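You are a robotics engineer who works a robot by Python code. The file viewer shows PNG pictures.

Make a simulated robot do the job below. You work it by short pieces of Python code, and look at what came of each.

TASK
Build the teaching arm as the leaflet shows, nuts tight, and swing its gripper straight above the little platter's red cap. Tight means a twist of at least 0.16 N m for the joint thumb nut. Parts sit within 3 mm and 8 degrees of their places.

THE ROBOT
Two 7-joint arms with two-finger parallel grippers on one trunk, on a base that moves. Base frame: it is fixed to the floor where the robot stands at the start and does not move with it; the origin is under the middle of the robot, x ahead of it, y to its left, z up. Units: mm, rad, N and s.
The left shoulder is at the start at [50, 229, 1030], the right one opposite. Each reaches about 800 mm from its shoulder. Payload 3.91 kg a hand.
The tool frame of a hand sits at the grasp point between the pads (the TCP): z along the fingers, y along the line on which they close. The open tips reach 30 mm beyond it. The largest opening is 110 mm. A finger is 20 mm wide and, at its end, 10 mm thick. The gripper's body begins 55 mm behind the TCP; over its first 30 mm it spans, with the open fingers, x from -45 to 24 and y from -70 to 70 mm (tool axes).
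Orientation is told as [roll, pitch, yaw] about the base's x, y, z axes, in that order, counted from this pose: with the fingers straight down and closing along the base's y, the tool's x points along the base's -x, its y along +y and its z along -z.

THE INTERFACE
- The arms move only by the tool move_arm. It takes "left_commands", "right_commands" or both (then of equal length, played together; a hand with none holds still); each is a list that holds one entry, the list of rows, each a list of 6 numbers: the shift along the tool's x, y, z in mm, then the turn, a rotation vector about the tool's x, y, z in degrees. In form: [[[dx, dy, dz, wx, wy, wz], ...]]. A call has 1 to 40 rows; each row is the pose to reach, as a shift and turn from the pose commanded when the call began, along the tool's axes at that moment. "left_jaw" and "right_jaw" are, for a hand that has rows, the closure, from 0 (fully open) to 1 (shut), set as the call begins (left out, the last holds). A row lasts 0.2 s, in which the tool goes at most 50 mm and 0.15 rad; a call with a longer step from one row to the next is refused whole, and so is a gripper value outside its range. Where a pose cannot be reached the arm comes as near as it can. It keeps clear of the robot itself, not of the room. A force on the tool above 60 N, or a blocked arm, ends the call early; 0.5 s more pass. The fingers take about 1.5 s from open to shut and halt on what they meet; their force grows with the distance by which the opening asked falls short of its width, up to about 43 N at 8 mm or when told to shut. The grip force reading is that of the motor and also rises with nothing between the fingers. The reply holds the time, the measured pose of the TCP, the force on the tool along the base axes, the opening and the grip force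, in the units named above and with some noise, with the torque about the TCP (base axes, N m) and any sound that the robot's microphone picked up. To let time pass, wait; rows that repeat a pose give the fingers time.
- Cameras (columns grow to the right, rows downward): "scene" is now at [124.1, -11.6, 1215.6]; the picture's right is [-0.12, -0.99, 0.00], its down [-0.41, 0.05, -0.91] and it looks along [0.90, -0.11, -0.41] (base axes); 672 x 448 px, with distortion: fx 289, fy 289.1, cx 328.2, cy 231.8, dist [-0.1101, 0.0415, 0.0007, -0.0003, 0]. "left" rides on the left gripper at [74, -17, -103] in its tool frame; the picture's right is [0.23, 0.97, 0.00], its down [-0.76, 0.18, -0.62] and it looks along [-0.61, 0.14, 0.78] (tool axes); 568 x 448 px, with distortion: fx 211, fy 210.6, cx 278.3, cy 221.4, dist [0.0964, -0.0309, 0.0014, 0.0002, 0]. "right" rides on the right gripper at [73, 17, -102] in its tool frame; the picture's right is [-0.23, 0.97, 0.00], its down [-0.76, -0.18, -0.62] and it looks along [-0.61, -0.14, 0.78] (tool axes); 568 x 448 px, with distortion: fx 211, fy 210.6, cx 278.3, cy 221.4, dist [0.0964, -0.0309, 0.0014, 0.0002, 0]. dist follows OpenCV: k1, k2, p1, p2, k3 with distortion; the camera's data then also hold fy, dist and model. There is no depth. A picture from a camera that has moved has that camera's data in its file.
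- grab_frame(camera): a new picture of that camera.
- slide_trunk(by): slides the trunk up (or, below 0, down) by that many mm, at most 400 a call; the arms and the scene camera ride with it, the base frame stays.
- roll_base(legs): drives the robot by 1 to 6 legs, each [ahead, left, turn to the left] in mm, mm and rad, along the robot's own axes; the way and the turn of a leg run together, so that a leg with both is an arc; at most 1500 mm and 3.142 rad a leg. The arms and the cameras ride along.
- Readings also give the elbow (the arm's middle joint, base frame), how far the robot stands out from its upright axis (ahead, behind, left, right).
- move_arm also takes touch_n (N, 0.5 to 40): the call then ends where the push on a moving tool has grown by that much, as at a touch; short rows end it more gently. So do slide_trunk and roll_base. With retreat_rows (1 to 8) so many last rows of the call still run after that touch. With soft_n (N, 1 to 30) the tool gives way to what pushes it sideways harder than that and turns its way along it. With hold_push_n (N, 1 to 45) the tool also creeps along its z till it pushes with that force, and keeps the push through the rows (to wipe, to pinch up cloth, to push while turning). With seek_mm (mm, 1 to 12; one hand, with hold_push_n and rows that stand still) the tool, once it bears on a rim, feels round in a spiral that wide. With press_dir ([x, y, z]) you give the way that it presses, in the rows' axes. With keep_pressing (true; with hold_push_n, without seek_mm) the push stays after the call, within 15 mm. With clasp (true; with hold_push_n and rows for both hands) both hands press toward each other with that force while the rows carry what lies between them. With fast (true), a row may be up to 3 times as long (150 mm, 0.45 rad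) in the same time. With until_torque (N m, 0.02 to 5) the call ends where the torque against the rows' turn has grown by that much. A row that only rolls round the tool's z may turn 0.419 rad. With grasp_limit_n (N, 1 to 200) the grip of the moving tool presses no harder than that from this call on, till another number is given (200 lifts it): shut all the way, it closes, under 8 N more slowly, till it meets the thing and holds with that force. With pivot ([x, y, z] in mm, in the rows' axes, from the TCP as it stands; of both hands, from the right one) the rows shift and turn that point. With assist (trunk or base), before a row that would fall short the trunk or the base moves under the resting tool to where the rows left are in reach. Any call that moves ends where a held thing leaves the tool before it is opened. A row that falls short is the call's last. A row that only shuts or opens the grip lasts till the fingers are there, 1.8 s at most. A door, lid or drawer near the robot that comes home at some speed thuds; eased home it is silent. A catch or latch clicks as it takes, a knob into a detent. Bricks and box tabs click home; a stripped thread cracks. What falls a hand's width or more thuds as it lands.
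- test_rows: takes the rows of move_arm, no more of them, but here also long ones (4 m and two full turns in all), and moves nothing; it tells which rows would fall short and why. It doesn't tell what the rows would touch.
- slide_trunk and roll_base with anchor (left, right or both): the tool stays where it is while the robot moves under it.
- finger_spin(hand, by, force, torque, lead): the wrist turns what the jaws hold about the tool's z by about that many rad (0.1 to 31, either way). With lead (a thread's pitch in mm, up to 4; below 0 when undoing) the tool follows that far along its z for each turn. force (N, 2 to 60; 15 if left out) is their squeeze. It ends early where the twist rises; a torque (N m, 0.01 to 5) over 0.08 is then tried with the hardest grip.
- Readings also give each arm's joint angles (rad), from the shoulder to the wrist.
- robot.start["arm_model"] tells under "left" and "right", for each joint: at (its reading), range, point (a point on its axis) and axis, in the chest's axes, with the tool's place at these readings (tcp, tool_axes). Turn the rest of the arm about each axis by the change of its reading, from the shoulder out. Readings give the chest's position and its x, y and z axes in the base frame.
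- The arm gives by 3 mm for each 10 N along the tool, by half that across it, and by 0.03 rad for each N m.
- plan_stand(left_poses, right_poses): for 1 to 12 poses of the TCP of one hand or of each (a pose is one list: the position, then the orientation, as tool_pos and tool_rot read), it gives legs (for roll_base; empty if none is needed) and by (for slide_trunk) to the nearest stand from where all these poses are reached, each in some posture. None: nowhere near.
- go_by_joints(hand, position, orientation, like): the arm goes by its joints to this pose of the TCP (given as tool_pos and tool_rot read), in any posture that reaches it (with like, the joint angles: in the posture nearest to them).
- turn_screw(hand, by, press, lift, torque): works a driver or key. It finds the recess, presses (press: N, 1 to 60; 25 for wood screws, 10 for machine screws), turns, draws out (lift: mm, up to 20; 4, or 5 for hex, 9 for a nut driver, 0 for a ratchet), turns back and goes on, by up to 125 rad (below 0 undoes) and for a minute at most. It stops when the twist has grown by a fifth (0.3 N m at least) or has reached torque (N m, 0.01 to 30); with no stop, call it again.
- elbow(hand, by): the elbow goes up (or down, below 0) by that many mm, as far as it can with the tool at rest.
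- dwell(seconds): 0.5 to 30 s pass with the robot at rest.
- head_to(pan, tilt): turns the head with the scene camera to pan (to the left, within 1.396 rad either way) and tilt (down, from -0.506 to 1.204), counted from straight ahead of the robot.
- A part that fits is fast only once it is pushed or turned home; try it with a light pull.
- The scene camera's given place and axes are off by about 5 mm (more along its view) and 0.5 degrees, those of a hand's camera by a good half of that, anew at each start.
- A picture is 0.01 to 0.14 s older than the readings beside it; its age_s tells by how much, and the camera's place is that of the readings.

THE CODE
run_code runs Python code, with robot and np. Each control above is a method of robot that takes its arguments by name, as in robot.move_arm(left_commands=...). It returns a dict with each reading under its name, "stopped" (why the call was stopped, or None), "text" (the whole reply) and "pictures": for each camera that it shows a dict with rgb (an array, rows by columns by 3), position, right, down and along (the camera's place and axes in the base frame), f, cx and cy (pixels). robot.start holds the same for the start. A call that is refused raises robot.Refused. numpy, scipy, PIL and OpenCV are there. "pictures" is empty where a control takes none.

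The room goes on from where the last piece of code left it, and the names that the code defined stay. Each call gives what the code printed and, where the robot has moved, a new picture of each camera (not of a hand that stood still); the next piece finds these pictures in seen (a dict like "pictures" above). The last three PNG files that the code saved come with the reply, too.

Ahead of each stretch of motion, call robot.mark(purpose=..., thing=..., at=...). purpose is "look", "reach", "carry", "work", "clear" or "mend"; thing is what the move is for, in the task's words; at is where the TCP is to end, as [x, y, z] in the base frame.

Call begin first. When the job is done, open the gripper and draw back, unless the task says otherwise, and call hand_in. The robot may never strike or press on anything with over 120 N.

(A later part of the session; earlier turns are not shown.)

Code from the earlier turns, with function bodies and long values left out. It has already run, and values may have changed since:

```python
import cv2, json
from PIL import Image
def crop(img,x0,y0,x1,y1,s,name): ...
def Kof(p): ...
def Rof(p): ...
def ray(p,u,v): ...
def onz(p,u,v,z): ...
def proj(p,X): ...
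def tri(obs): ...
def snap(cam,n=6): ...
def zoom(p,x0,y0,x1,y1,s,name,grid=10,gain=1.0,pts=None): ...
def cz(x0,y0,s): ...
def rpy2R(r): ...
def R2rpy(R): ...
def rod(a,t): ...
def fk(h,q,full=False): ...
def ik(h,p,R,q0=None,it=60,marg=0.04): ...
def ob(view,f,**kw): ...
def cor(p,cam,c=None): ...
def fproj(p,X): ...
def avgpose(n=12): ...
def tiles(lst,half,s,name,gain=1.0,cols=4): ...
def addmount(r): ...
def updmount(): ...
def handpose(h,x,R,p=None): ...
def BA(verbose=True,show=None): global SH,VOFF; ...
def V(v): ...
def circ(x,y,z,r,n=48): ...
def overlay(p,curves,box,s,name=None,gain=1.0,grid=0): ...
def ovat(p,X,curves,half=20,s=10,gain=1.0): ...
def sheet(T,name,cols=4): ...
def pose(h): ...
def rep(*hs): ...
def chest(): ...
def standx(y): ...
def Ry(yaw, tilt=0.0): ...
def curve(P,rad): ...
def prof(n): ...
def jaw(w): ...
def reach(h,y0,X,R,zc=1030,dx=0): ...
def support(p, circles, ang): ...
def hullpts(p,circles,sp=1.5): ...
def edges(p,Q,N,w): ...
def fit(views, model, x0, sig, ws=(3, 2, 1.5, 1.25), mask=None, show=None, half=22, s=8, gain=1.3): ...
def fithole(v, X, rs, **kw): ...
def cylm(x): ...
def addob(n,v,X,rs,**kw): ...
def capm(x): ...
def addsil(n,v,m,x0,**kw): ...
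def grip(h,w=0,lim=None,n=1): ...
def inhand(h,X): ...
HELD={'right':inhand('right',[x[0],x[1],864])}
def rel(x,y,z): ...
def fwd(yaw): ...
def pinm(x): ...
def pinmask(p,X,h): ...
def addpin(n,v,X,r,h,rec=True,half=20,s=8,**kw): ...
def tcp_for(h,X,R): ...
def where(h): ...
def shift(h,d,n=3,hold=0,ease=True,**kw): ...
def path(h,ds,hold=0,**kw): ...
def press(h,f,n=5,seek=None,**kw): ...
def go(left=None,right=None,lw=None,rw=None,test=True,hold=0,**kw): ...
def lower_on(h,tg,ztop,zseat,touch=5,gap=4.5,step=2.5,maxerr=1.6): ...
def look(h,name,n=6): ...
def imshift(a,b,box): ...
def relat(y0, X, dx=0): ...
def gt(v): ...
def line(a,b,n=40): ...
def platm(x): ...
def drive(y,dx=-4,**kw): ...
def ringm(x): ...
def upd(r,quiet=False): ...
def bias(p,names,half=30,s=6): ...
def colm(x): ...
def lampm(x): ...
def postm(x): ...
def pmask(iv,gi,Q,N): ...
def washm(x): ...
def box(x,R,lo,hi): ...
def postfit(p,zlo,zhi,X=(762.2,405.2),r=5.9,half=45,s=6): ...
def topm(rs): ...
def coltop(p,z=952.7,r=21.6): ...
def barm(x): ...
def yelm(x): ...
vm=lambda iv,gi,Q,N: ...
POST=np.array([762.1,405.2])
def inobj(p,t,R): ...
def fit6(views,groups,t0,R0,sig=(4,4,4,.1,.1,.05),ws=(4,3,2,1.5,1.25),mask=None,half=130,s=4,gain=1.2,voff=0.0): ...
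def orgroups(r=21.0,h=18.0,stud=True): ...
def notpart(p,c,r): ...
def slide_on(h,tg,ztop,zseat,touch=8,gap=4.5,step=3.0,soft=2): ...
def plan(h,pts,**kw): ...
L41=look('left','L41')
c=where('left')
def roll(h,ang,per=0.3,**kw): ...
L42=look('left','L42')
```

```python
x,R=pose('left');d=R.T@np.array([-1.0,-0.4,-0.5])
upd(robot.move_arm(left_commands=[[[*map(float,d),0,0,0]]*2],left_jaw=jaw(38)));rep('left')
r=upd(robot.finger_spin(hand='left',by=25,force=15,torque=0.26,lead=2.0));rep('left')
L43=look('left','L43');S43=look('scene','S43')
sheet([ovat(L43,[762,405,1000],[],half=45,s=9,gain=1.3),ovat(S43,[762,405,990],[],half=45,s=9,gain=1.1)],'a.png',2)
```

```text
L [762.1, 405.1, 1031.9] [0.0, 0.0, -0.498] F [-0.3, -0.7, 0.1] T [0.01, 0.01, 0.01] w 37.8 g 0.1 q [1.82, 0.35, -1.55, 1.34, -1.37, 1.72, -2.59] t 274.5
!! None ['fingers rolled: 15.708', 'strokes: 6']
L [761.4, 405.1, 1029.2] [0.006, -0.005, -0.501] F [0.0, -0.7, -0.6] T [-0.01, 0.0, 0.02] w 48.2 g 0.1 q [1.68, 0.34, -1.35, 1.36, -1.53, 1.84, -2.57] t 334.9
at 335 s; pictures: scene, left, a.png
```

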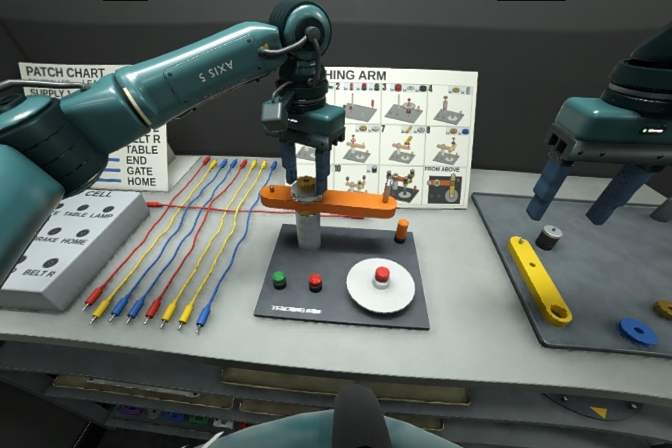

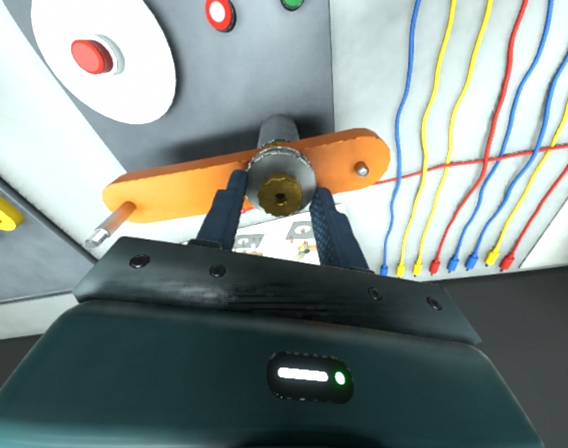

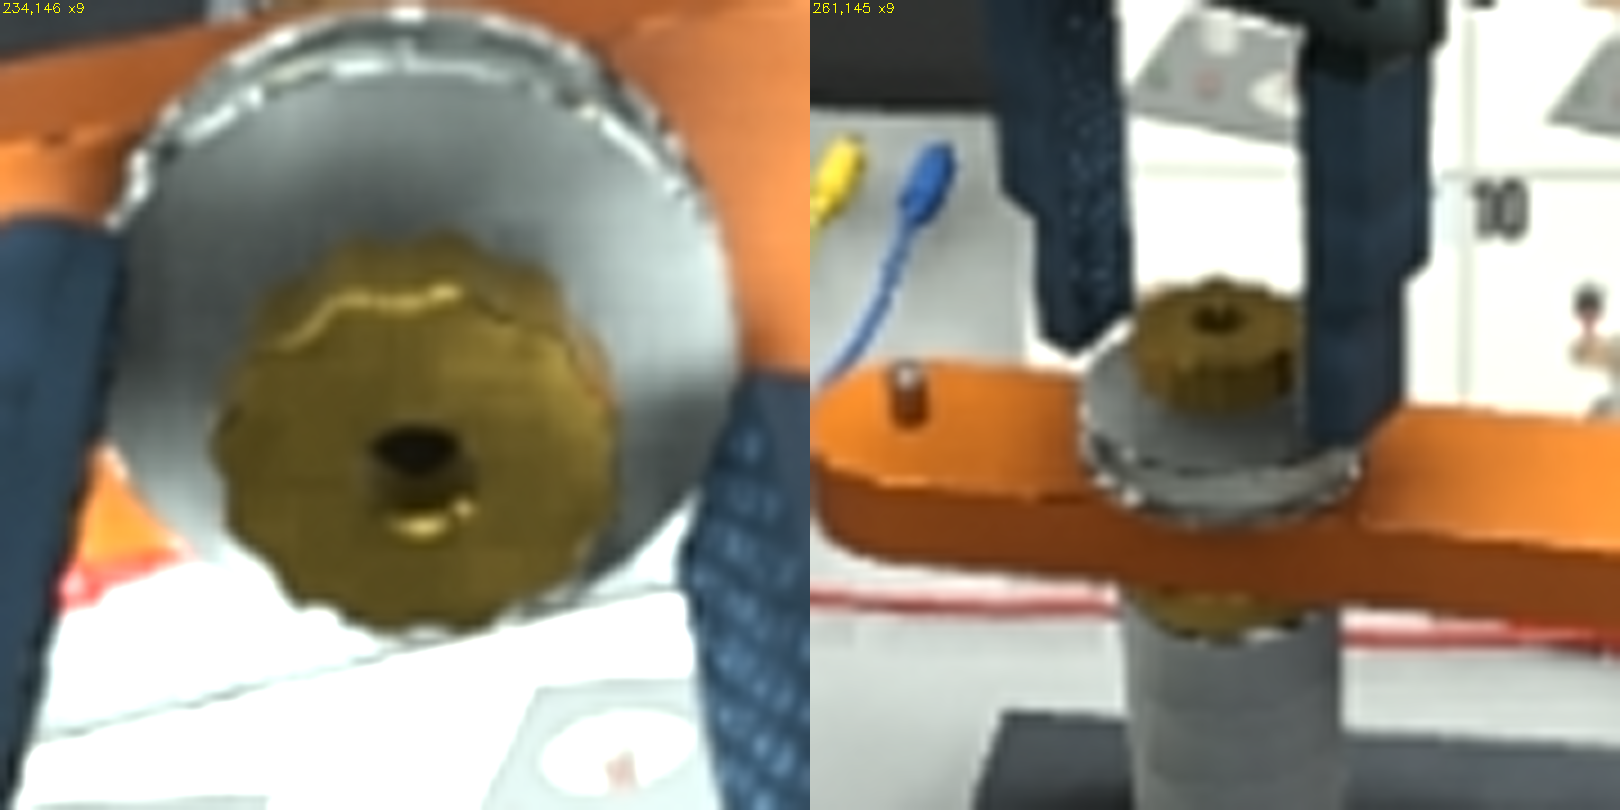

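```python
def nutgap(p,X,zp,zn,rp=27.1):
    a=fit([p],topm(0),[X[0],X[1],zn,15.55,4.2],[3,3,.05,.1,.3],half=40,s=8)
    c=fproj(p,[X[0],X[1],zp])[0];up=fproj(p,[X[0],X[1],zp+10])[0]-c;up/=np.linalg.norm(up)
    xn=a[0];d=xn[:3]-p['position']
    print('nut top (z assumed)',xn.round(1),'ray slope',(d[:2]/-d[2]).round(2));return a[2][0]
for v in ('L42','L43'): nutgap(V(v),POST,994,1011)
r=upd(robot.finger_spin(hand='left',by=25,force=15,torque=0.26,lead=1.25));rep('left')
L44=look('left','L44');S44=look('scene','S44');nutgap(L44,POST,994,1011)
sheet([ovat(L44,[762,405,1000],[],half=45,s=9,gain=1.3),ovat(S44,[762,405,990],[],half=45,s=9,gain=1.1)],'a.png',2)
```

```text
nut top (z assumed) [ 762.5  405.3 1011.    15.5    4.3] ray slope [ 0.62 -0.15]
nut top (z assumed) [ 760.5  405.6 1011.    15.4    4.1] ray slope [ 0.63 -0.16]
!! None ['fingers rolled: 11.798', 'strokes: 6']
L [761.9, 406.0, 1028.1] [-0.013, 0.006, 1.318] F [-0.1, 0.1, -1.2] T [0.03, 0.01, 0.0] w 48.5 g 0.0 q [1.67, 0.35, -1.34, 1.37, -1.53, 1.83, -0.75] t 397.2
nut top (z assumed) [ 761.8  403.3 1011.    15.2    4.7] ray slope [0.01 0.62]
at 397 s; pictures: scene, left, a.png
```

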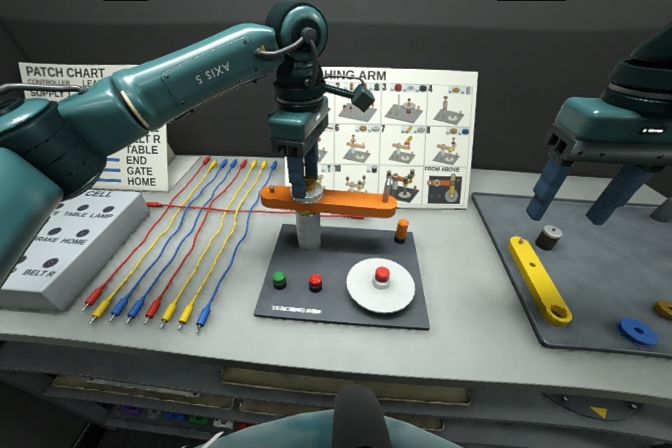

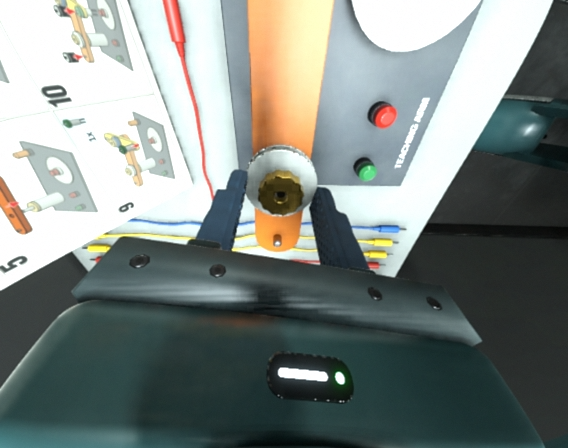

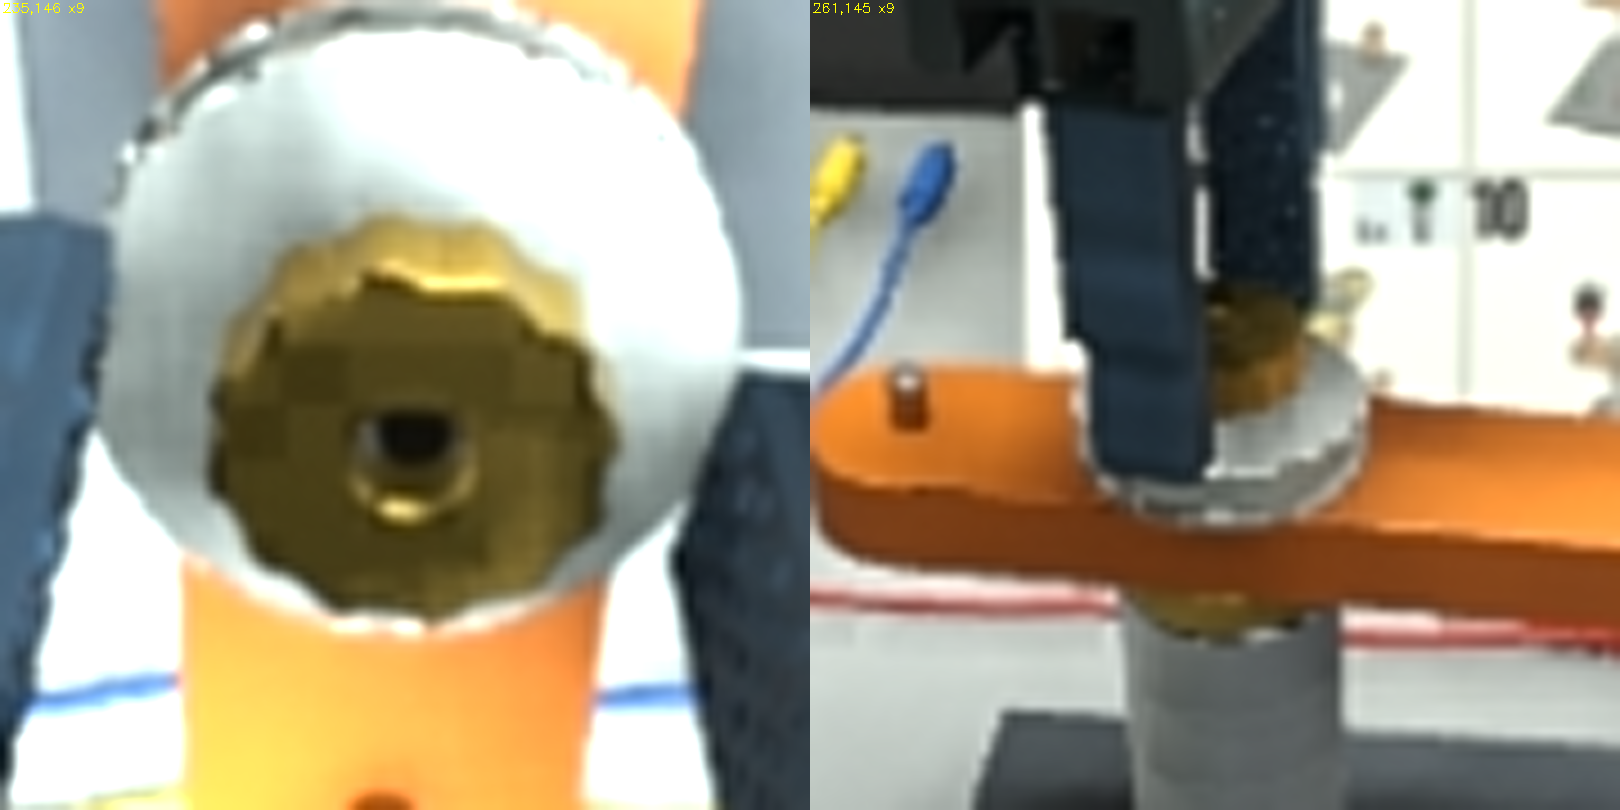

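```python
print(r['text']);print([k for k in r.keys()])
def ptop(p,z):
    c=fproj(p,[*POST,z])[0];up=fproj(p,[*POST,z+10])[0]-c;up/=np.linalg.norm(up)
    return fit([p],topm(0),[*POST,z,27.1],[3,3,.05,.05],ws=(2,1.5,1.25),mask=lambda iv,gi,Q,N:(N@up>-0.2)&(N@up<0.8)&(np.abs(Q[:,0]-c[0])<36),half=45,s=6)
x,sd,t=fit([V('L43'),V('L44'),V('L41')],topm(0),[*POST,994.5,27.1],[3,3,3,.05],ws=(2,1.5,1.25),half=45,s=6);print('pulley top',x.round(1));T=t
x,sd,t=fit([V('S43')],lambda x:[[(x[0],x[1],x[2],15.6),(x[0],x[1],x[2]-9,15.6)],[(x[0],x[1],x[2],4.3)]],[*POST,1009],[.1,2,4],half=27,s=10);print('S43',x.round(1));T+=t
x,sd,t=fit([V('S44')],lambda x:[[(x[0],x[1],x[2],15.6),(x[0],x[1],x[2]-9,15.6)]],[*x[:2],x[2]-1],[.1,.1,4],half=27,s=10,mask=lambda iv,gi,Q,N:N[:,0]>0);print('S44',x.round(1));T+=t
sheet(T,'a.png',3)
```

```text
time: 397.2
left_tool_pos: [761.9, 406.0, 1028.1]
left_tool_rot: [-0.013, 0.006, 1.318]
left_force: [-0.1, 0.1, -1.2]
left_mean force: [0.02, 0.07, 0.09]
left_wrist_torque: [0.03, 0.01, 0.0]
left_width: 48.5
left_grasp_force: 0.0
left_joint angles: [1.672, 0.349, -1.342, 1.368, -1.534, 1.833, -0.747]
left_elbow: [606.7, 653.4, 1134.8]
right_tool_pos: [632.7, 76.4, 1080.5]
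right_tool_rot: [0.002, -0.001, -0.053]
right_force: [-0.3, 1.1, -0.3]
right_mean force: [0.14, 0.07, -0.08]
right_wrist_torque: [0.02, -0.01, 0.0]
right_width: 65.9
right_grasp_force: 0.1
right_joint angles: [2.002, 1.005, -1.541, 1.899, -1.215, 1.859, -2.18]
right_elbow: [441.4, -138.5, 1178.3]
trunk travel left (down, up): [-320.0, 183.0]
robot x, y, heading: [242.7, 351.2, -0.047]
stands out: [572.0, 295.0, 385.0, 543.0]
chest position: [245.9, 351.0, 1099.6]
chest axes: [[0.9991, -0.0413, 0.0], [0.0413, 0.9991, 0.0], [0.0, 0.0, 1.0]]
head pan, tilt: [0.082, 0.723]
stops so far: 1
fingers rolled: 11.798
strokes: 6
['stopped', 'text', 'time', 'left_tool_pos', 'left_tool_rot', 'left_force', 'left_mean force', 'left_wrist_torque', 'left_width', 'left_grasp_force', 'left_joint angles', 'left_elbow', 'right_tool_pos', 'right_tool_rot', 'right_force', 'right_mean force', 'right_wrist_torque', 'right_width', 'right_grasp_force', 'right_joint angles', 'right_elbow', 'trunk travel left (down, up)', 'robot x, y, heading', 'stands out', 'chest position', 'chest axes', 'head pan, tilt', 'stops so far', 'fingers rolled', 'strokes', 'pictures']
pulley top [762.1 404.5 993.2  27.1]
S43 [ 762.1  404.9 1008.6]
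S44 [ 762.1  404.9 1007.9]
at 397 s; pictures: a.png
```

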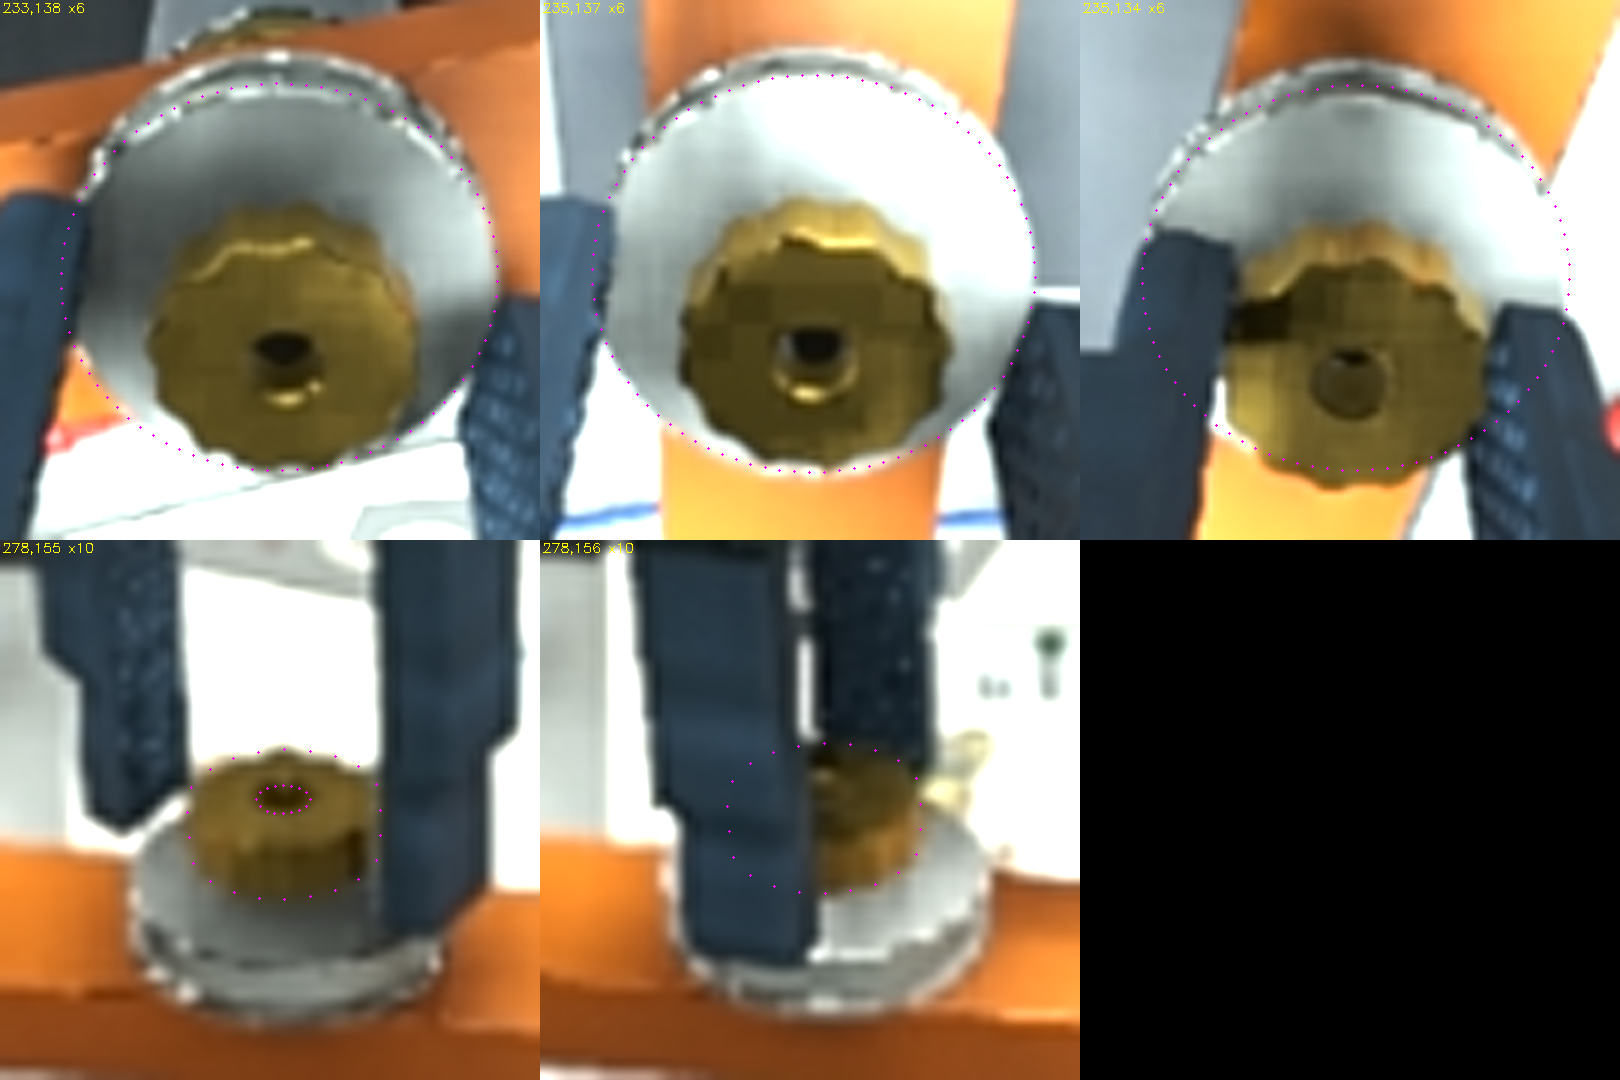

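```python
r=upd(robot.finger_spin(hand='left',by=10,force=15,torque=0.26,lead=1.25));rep('left');print(r['text'].split('head pan')[1])
L45=look('left','L45');S45=look('scene','S45')
sheet([ovat(L45,[762,405,1000],[],half=45,s=9,gain=1.3),ovat(S45,[762,405,990],[],half=45,s=9,gain=1.1)],'a.png',2)
```

```text
!! the twist at the wrist rose to the torque asked for ['fingers rolled: 3.648', 'strokes: 5', 'stopped: the twist at the wrist rose to the torque asked for']
L [760.6, 404.7, 1028.1] [-0.013, 0.01, 0.739] F [0.5, 0.4, -0.4] T [0.05, 0.02, -0.02] w 47.1 g 0.2 q [1.66, 0.34, -1.33, 1.36, -1.53, 1.84, -1.33] t 432.1
, tilt: [0.082, 0.723]
stops so far: 1
fingers rolled: 3.648
strokes: 5
stopped: the twist at the wrist rose to the torque asked for
at 432 s; pictures: scene, left, a.png
```

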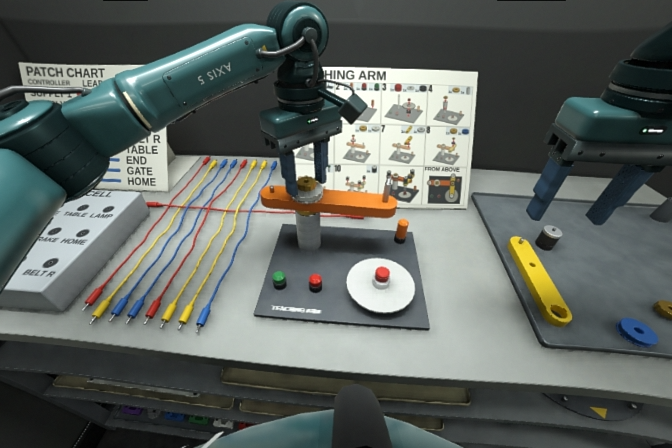

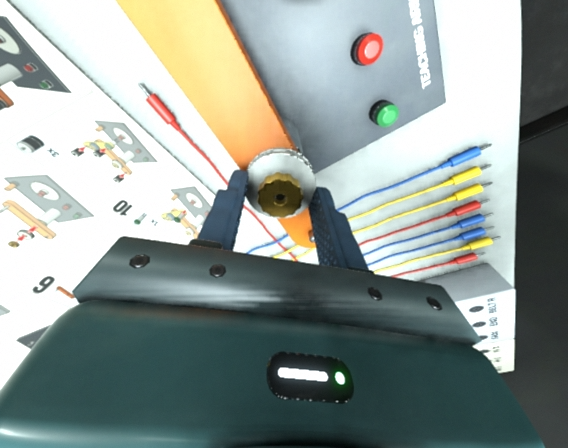

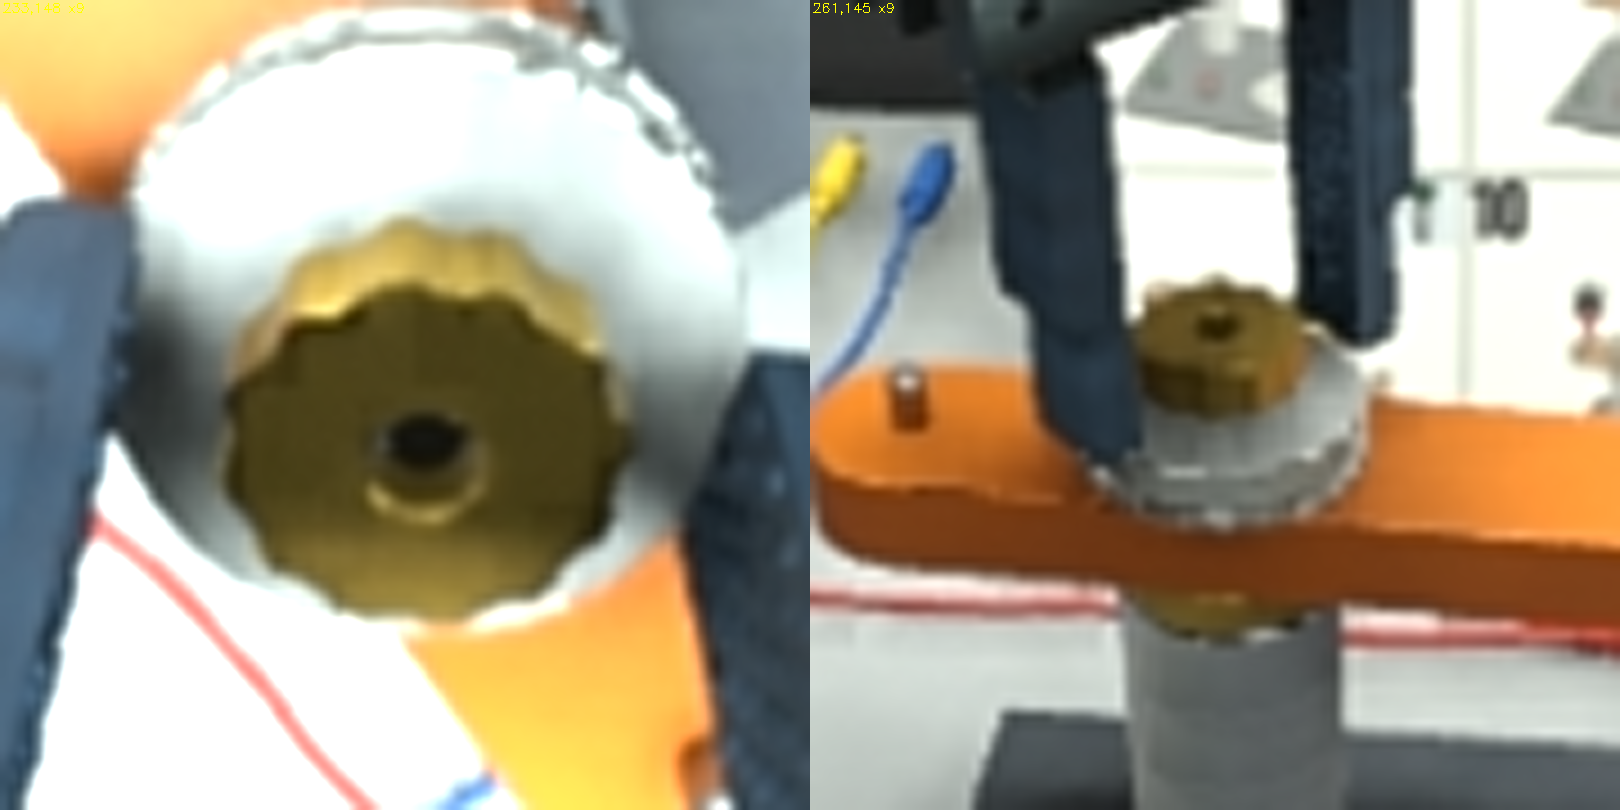

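```python
def nutm(x):
    X,Y,zt,tk=x;return [[(X,Y,zt,15.2),(X,Y,zt-.6,15.7),(X,Y,zt-tk,15.7)],[(X,Y,zt,4.2)]]
T=[]
for v in ('R36','R37','R38','R25','R26','R27','L22','L23'):
    p=V(v);T.append(ovat(p,[629.5,-196,872],[circ(629.5,-196,863.5,9),circ(629.5,-196,876,15.6)],half=34,s=7,gain=1.6))
sheet(T,'a.png',4)
T=[]
for v in ('R25','R26','R27','L17','L18','R29','S14','S36'):
    p=V(v);T.append(ovat(p,[705.3,-127.7,872],[],half=34,s=7,gain=1.8))
sheet(T,'b.png',4)
zoom(V('R31'),425,100,525,230,10,'c.png',0)
```

```text
at 432 s; pictures: a.png, b.png, c.png
```

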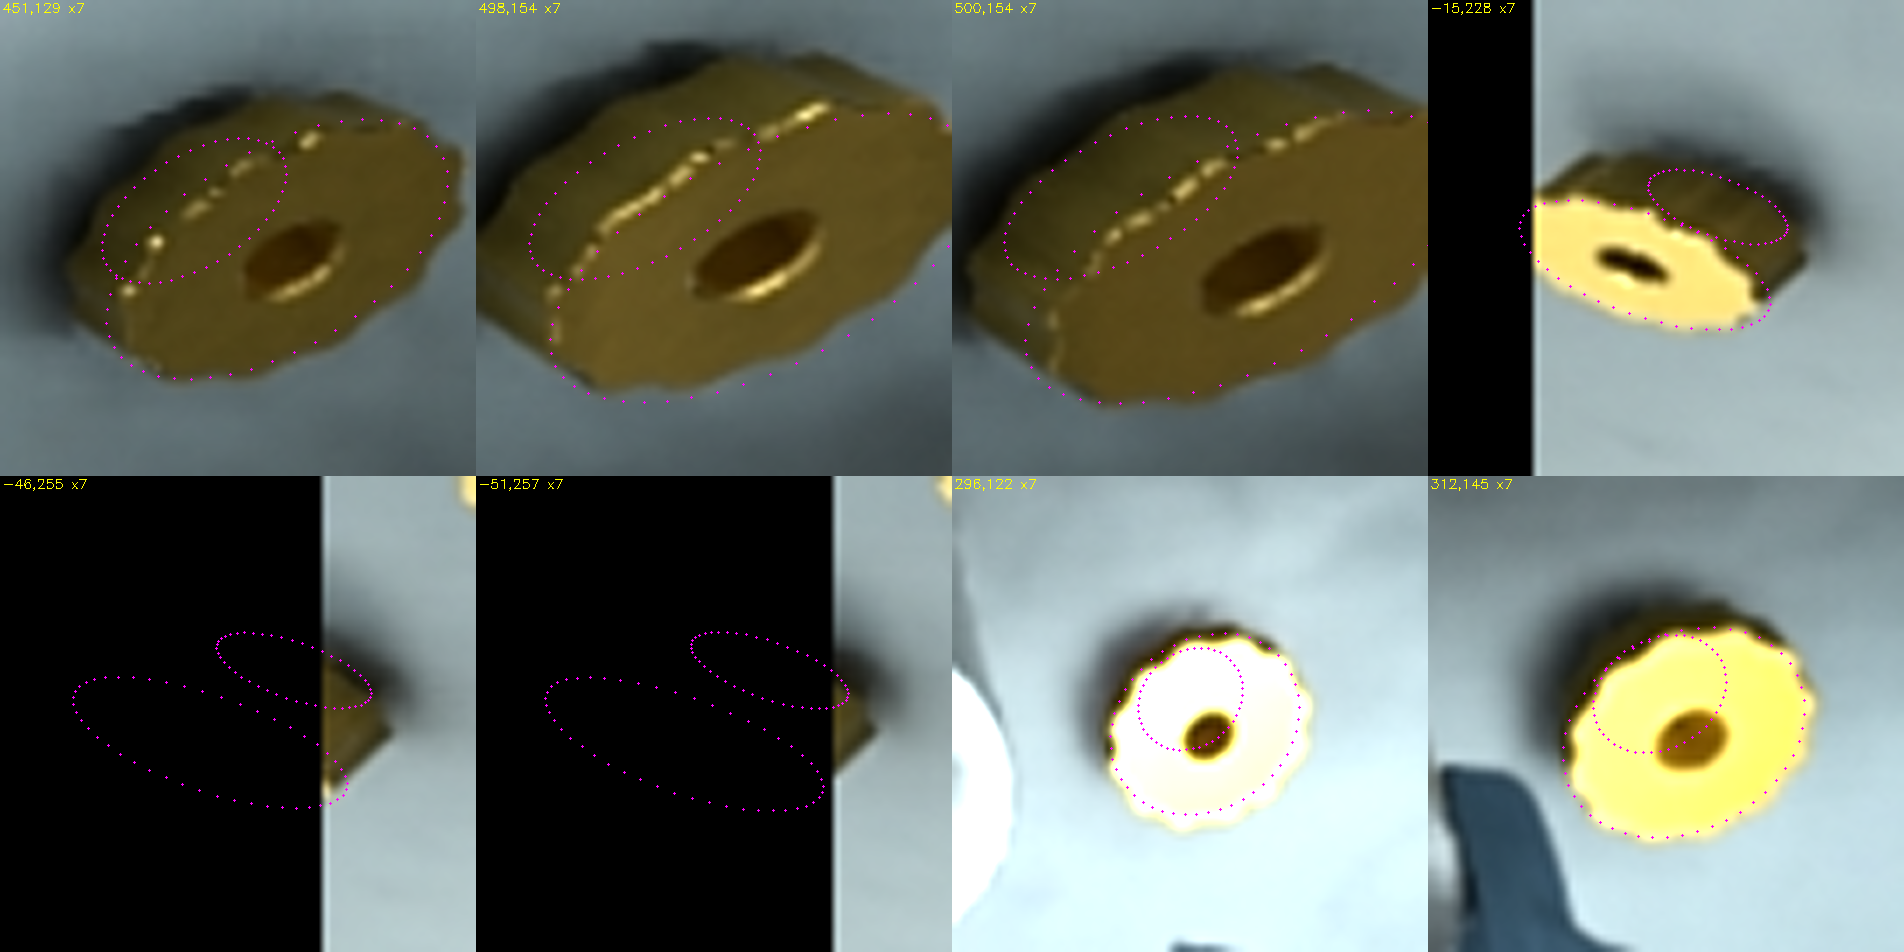

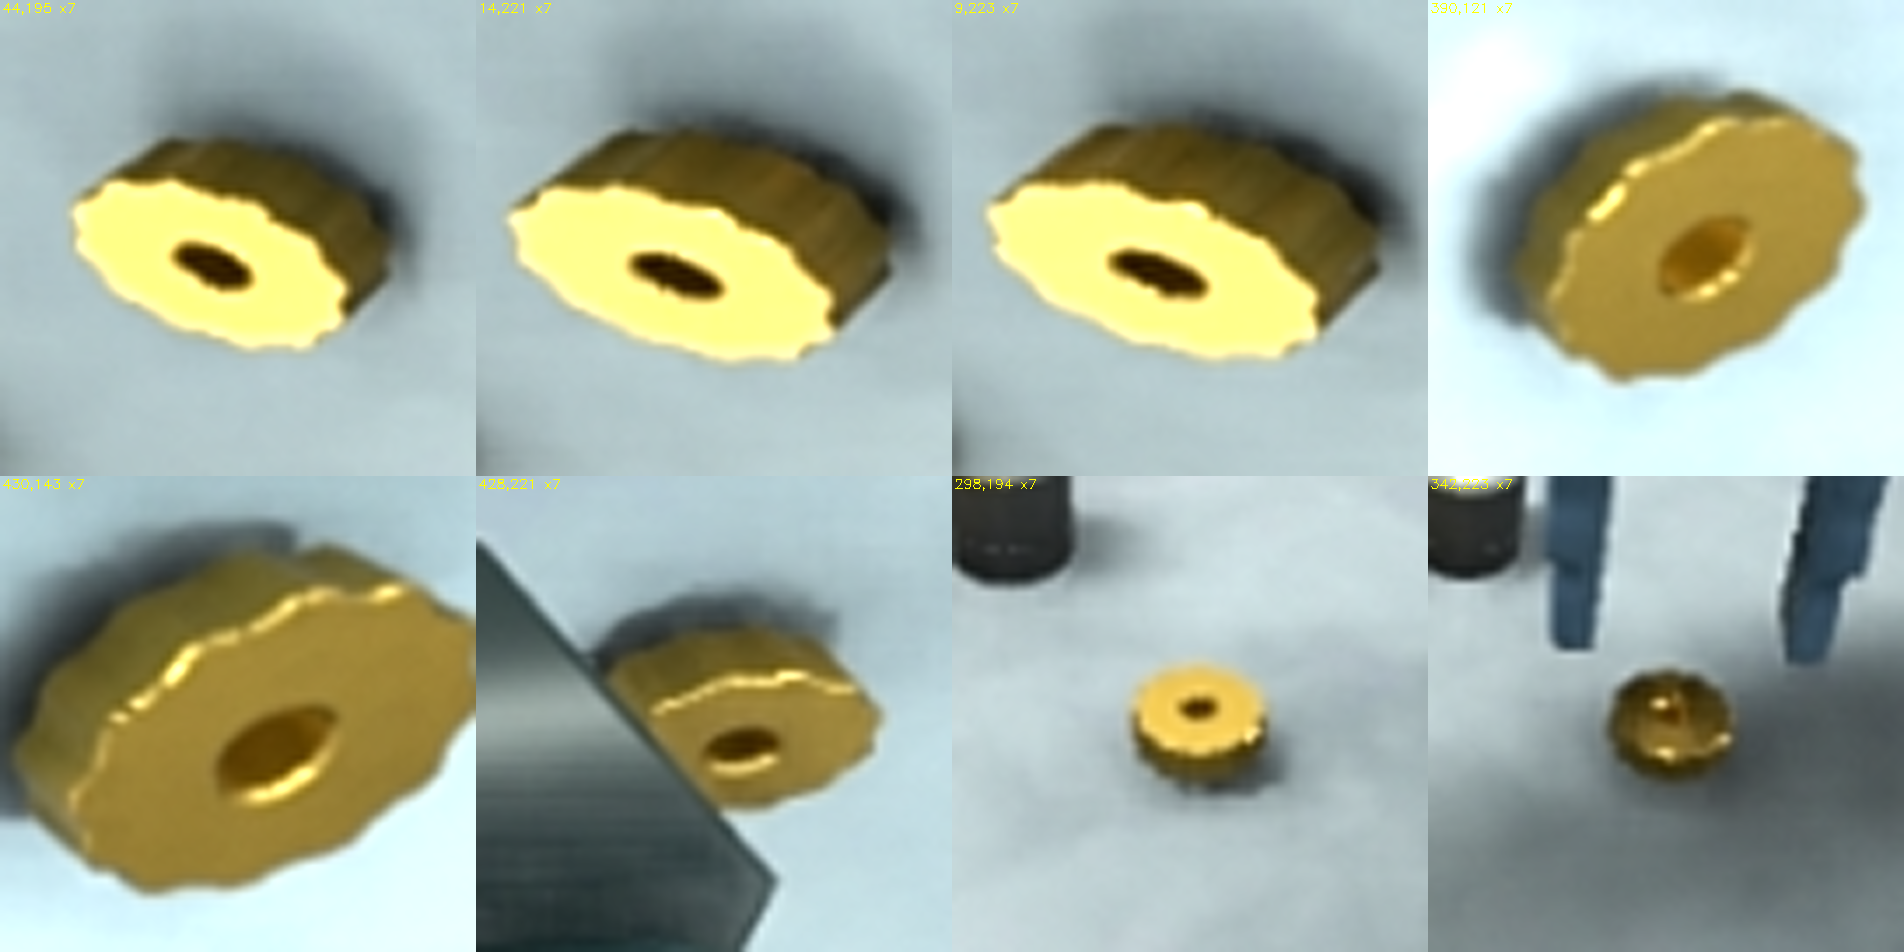

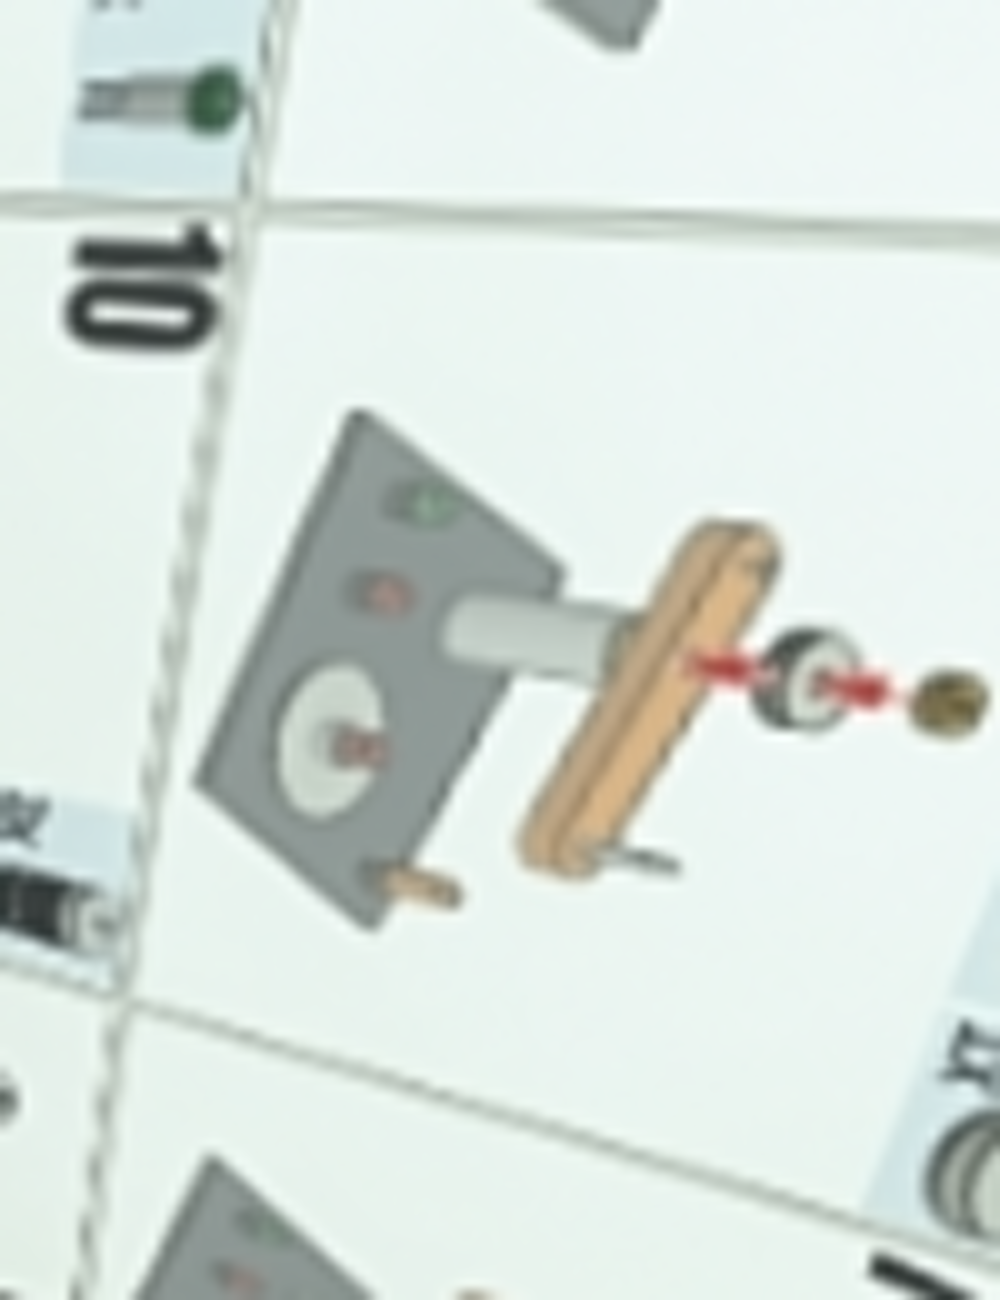

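```python
T=[]
p=V('L45');xn,sd,t=fit([p],topm(0),[*POST,1008,15.5],[3,3,.05,.1],half=20,s=16);print(xn)
for d in (1.3,2.7,4.2): T.append(ovat(p,xn[:3],[circ(*xn[:3],4.2),circ(xn[0],xn[1],xn[2]-d,3.0)],half=12,s=24,gain=2.0))
p=V('L40');c=fproj(p,[*POST,993])[0]
xp,sd,t=fit([p],topm(0),[762,404.3,993.2,27.1,6.6],[3,3,.05,.05,.3],ws=(2,1.5,1.25),mask=lambda iv,gi,Q,N:(Q[:,1]<168),half=36,s=8);print(xp);T+=t
for d in (12,14): T.append(ovat(p,xp[:3],[circ(*xp[:3],6.6),circ(xp[0],xp[1],xp[2]+d,3.0)],half=12,s=24,gain=1.0))
sheet(T,'a.png',3)
sheet([ovat(V('S40'),[762,405,998],[],half=25,s=16),ovat(V('S45'),[762,405,998],[],half=25,s=16,gain=1.3)],'b.png',2)
```

```text
[ 761.39871837  405.15556226 1007.99338035   15.2864441 ]
[761.91879926 403.29384027 993.2002932   27.10211264   6.4665985 ]
at 432 s; pictures: a.png, b.png
```

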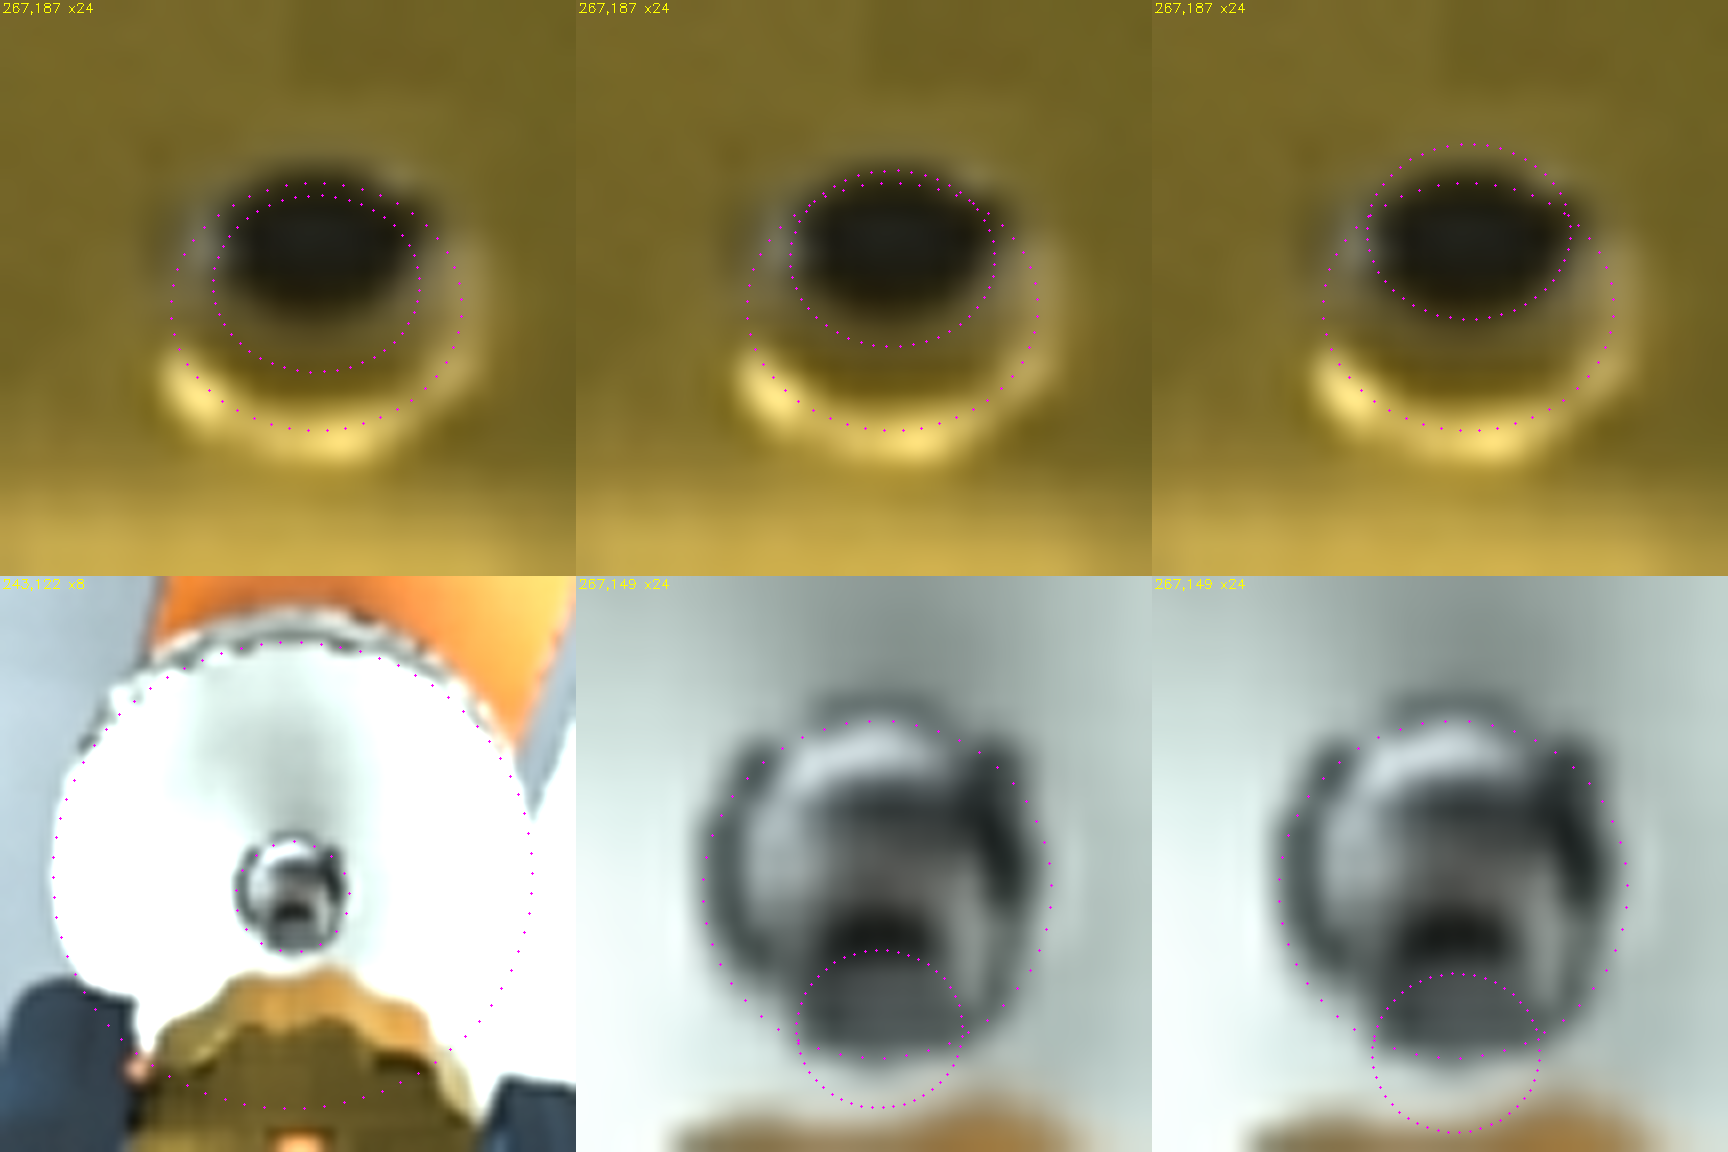

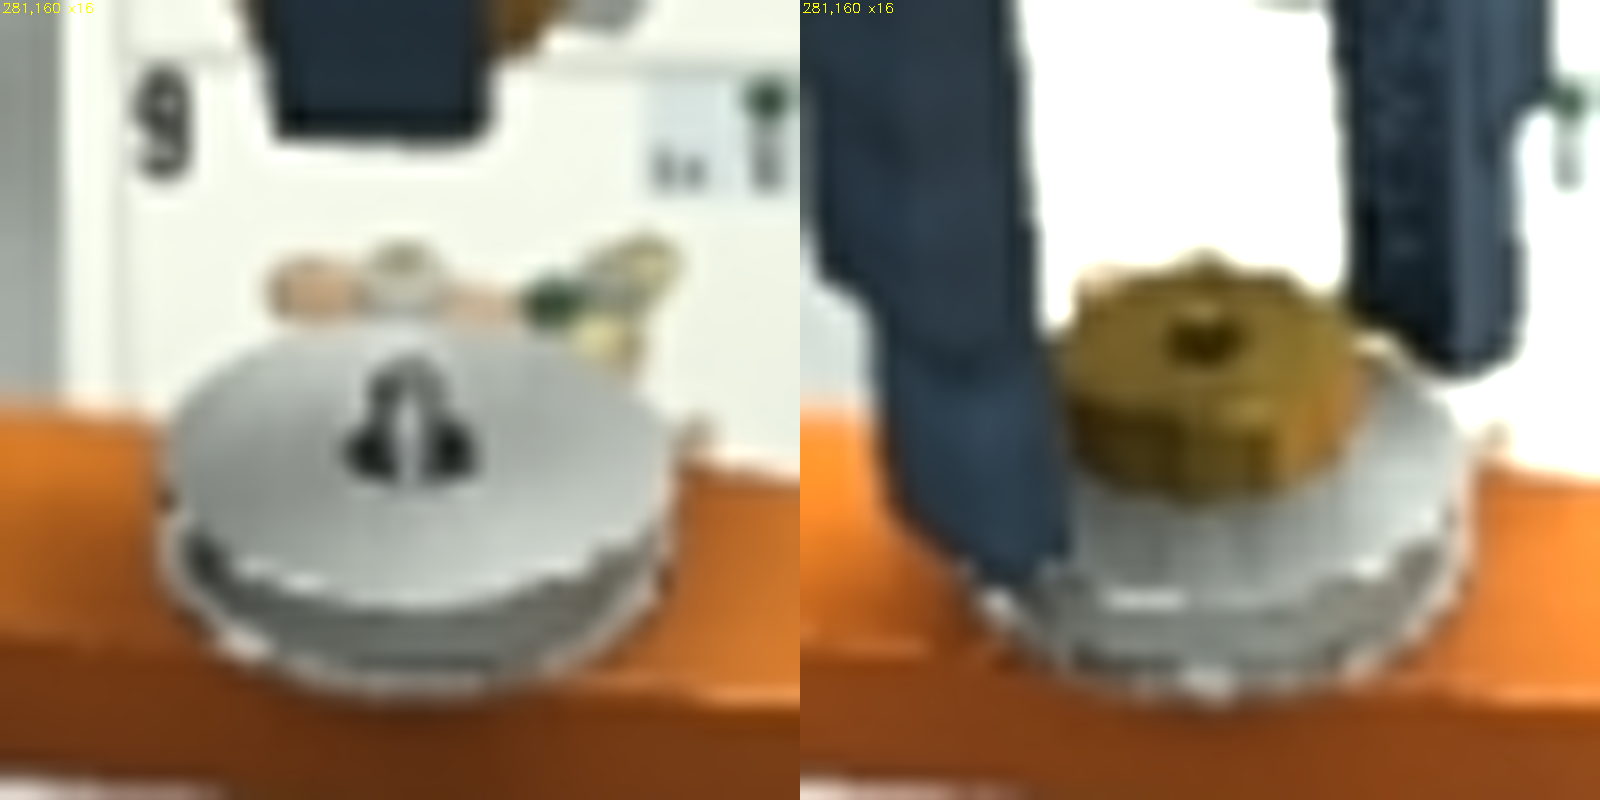

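```python
p=look('scene','s_now');q=look('left','l_now')
Image.fromarray(cv2.resize(p['rgb'].astype(np.uint8),None,fx=2.5,fy=2.5,interpolation=cv2.INTER_CUBIC)).save('a.png')
Image.fromarray(cv2.resize(q['rgb'].astype(np.uint8),None,fx=2.5,fy=2.5,interpolation=cv2.INTER_CUBIC)).save('b.png')
u,v=fproj(p,[POST[0],POST[1],1000])[0];print(u,v)
zoom(p,int(u)-40,int(v)-35,int(u)+80,int(v)+45,12,'c.png',gain=1.2)
```

```text
305.8614316434918 184.9244792482272
at 432 s; pictures: a.png, b.png, c.png
```

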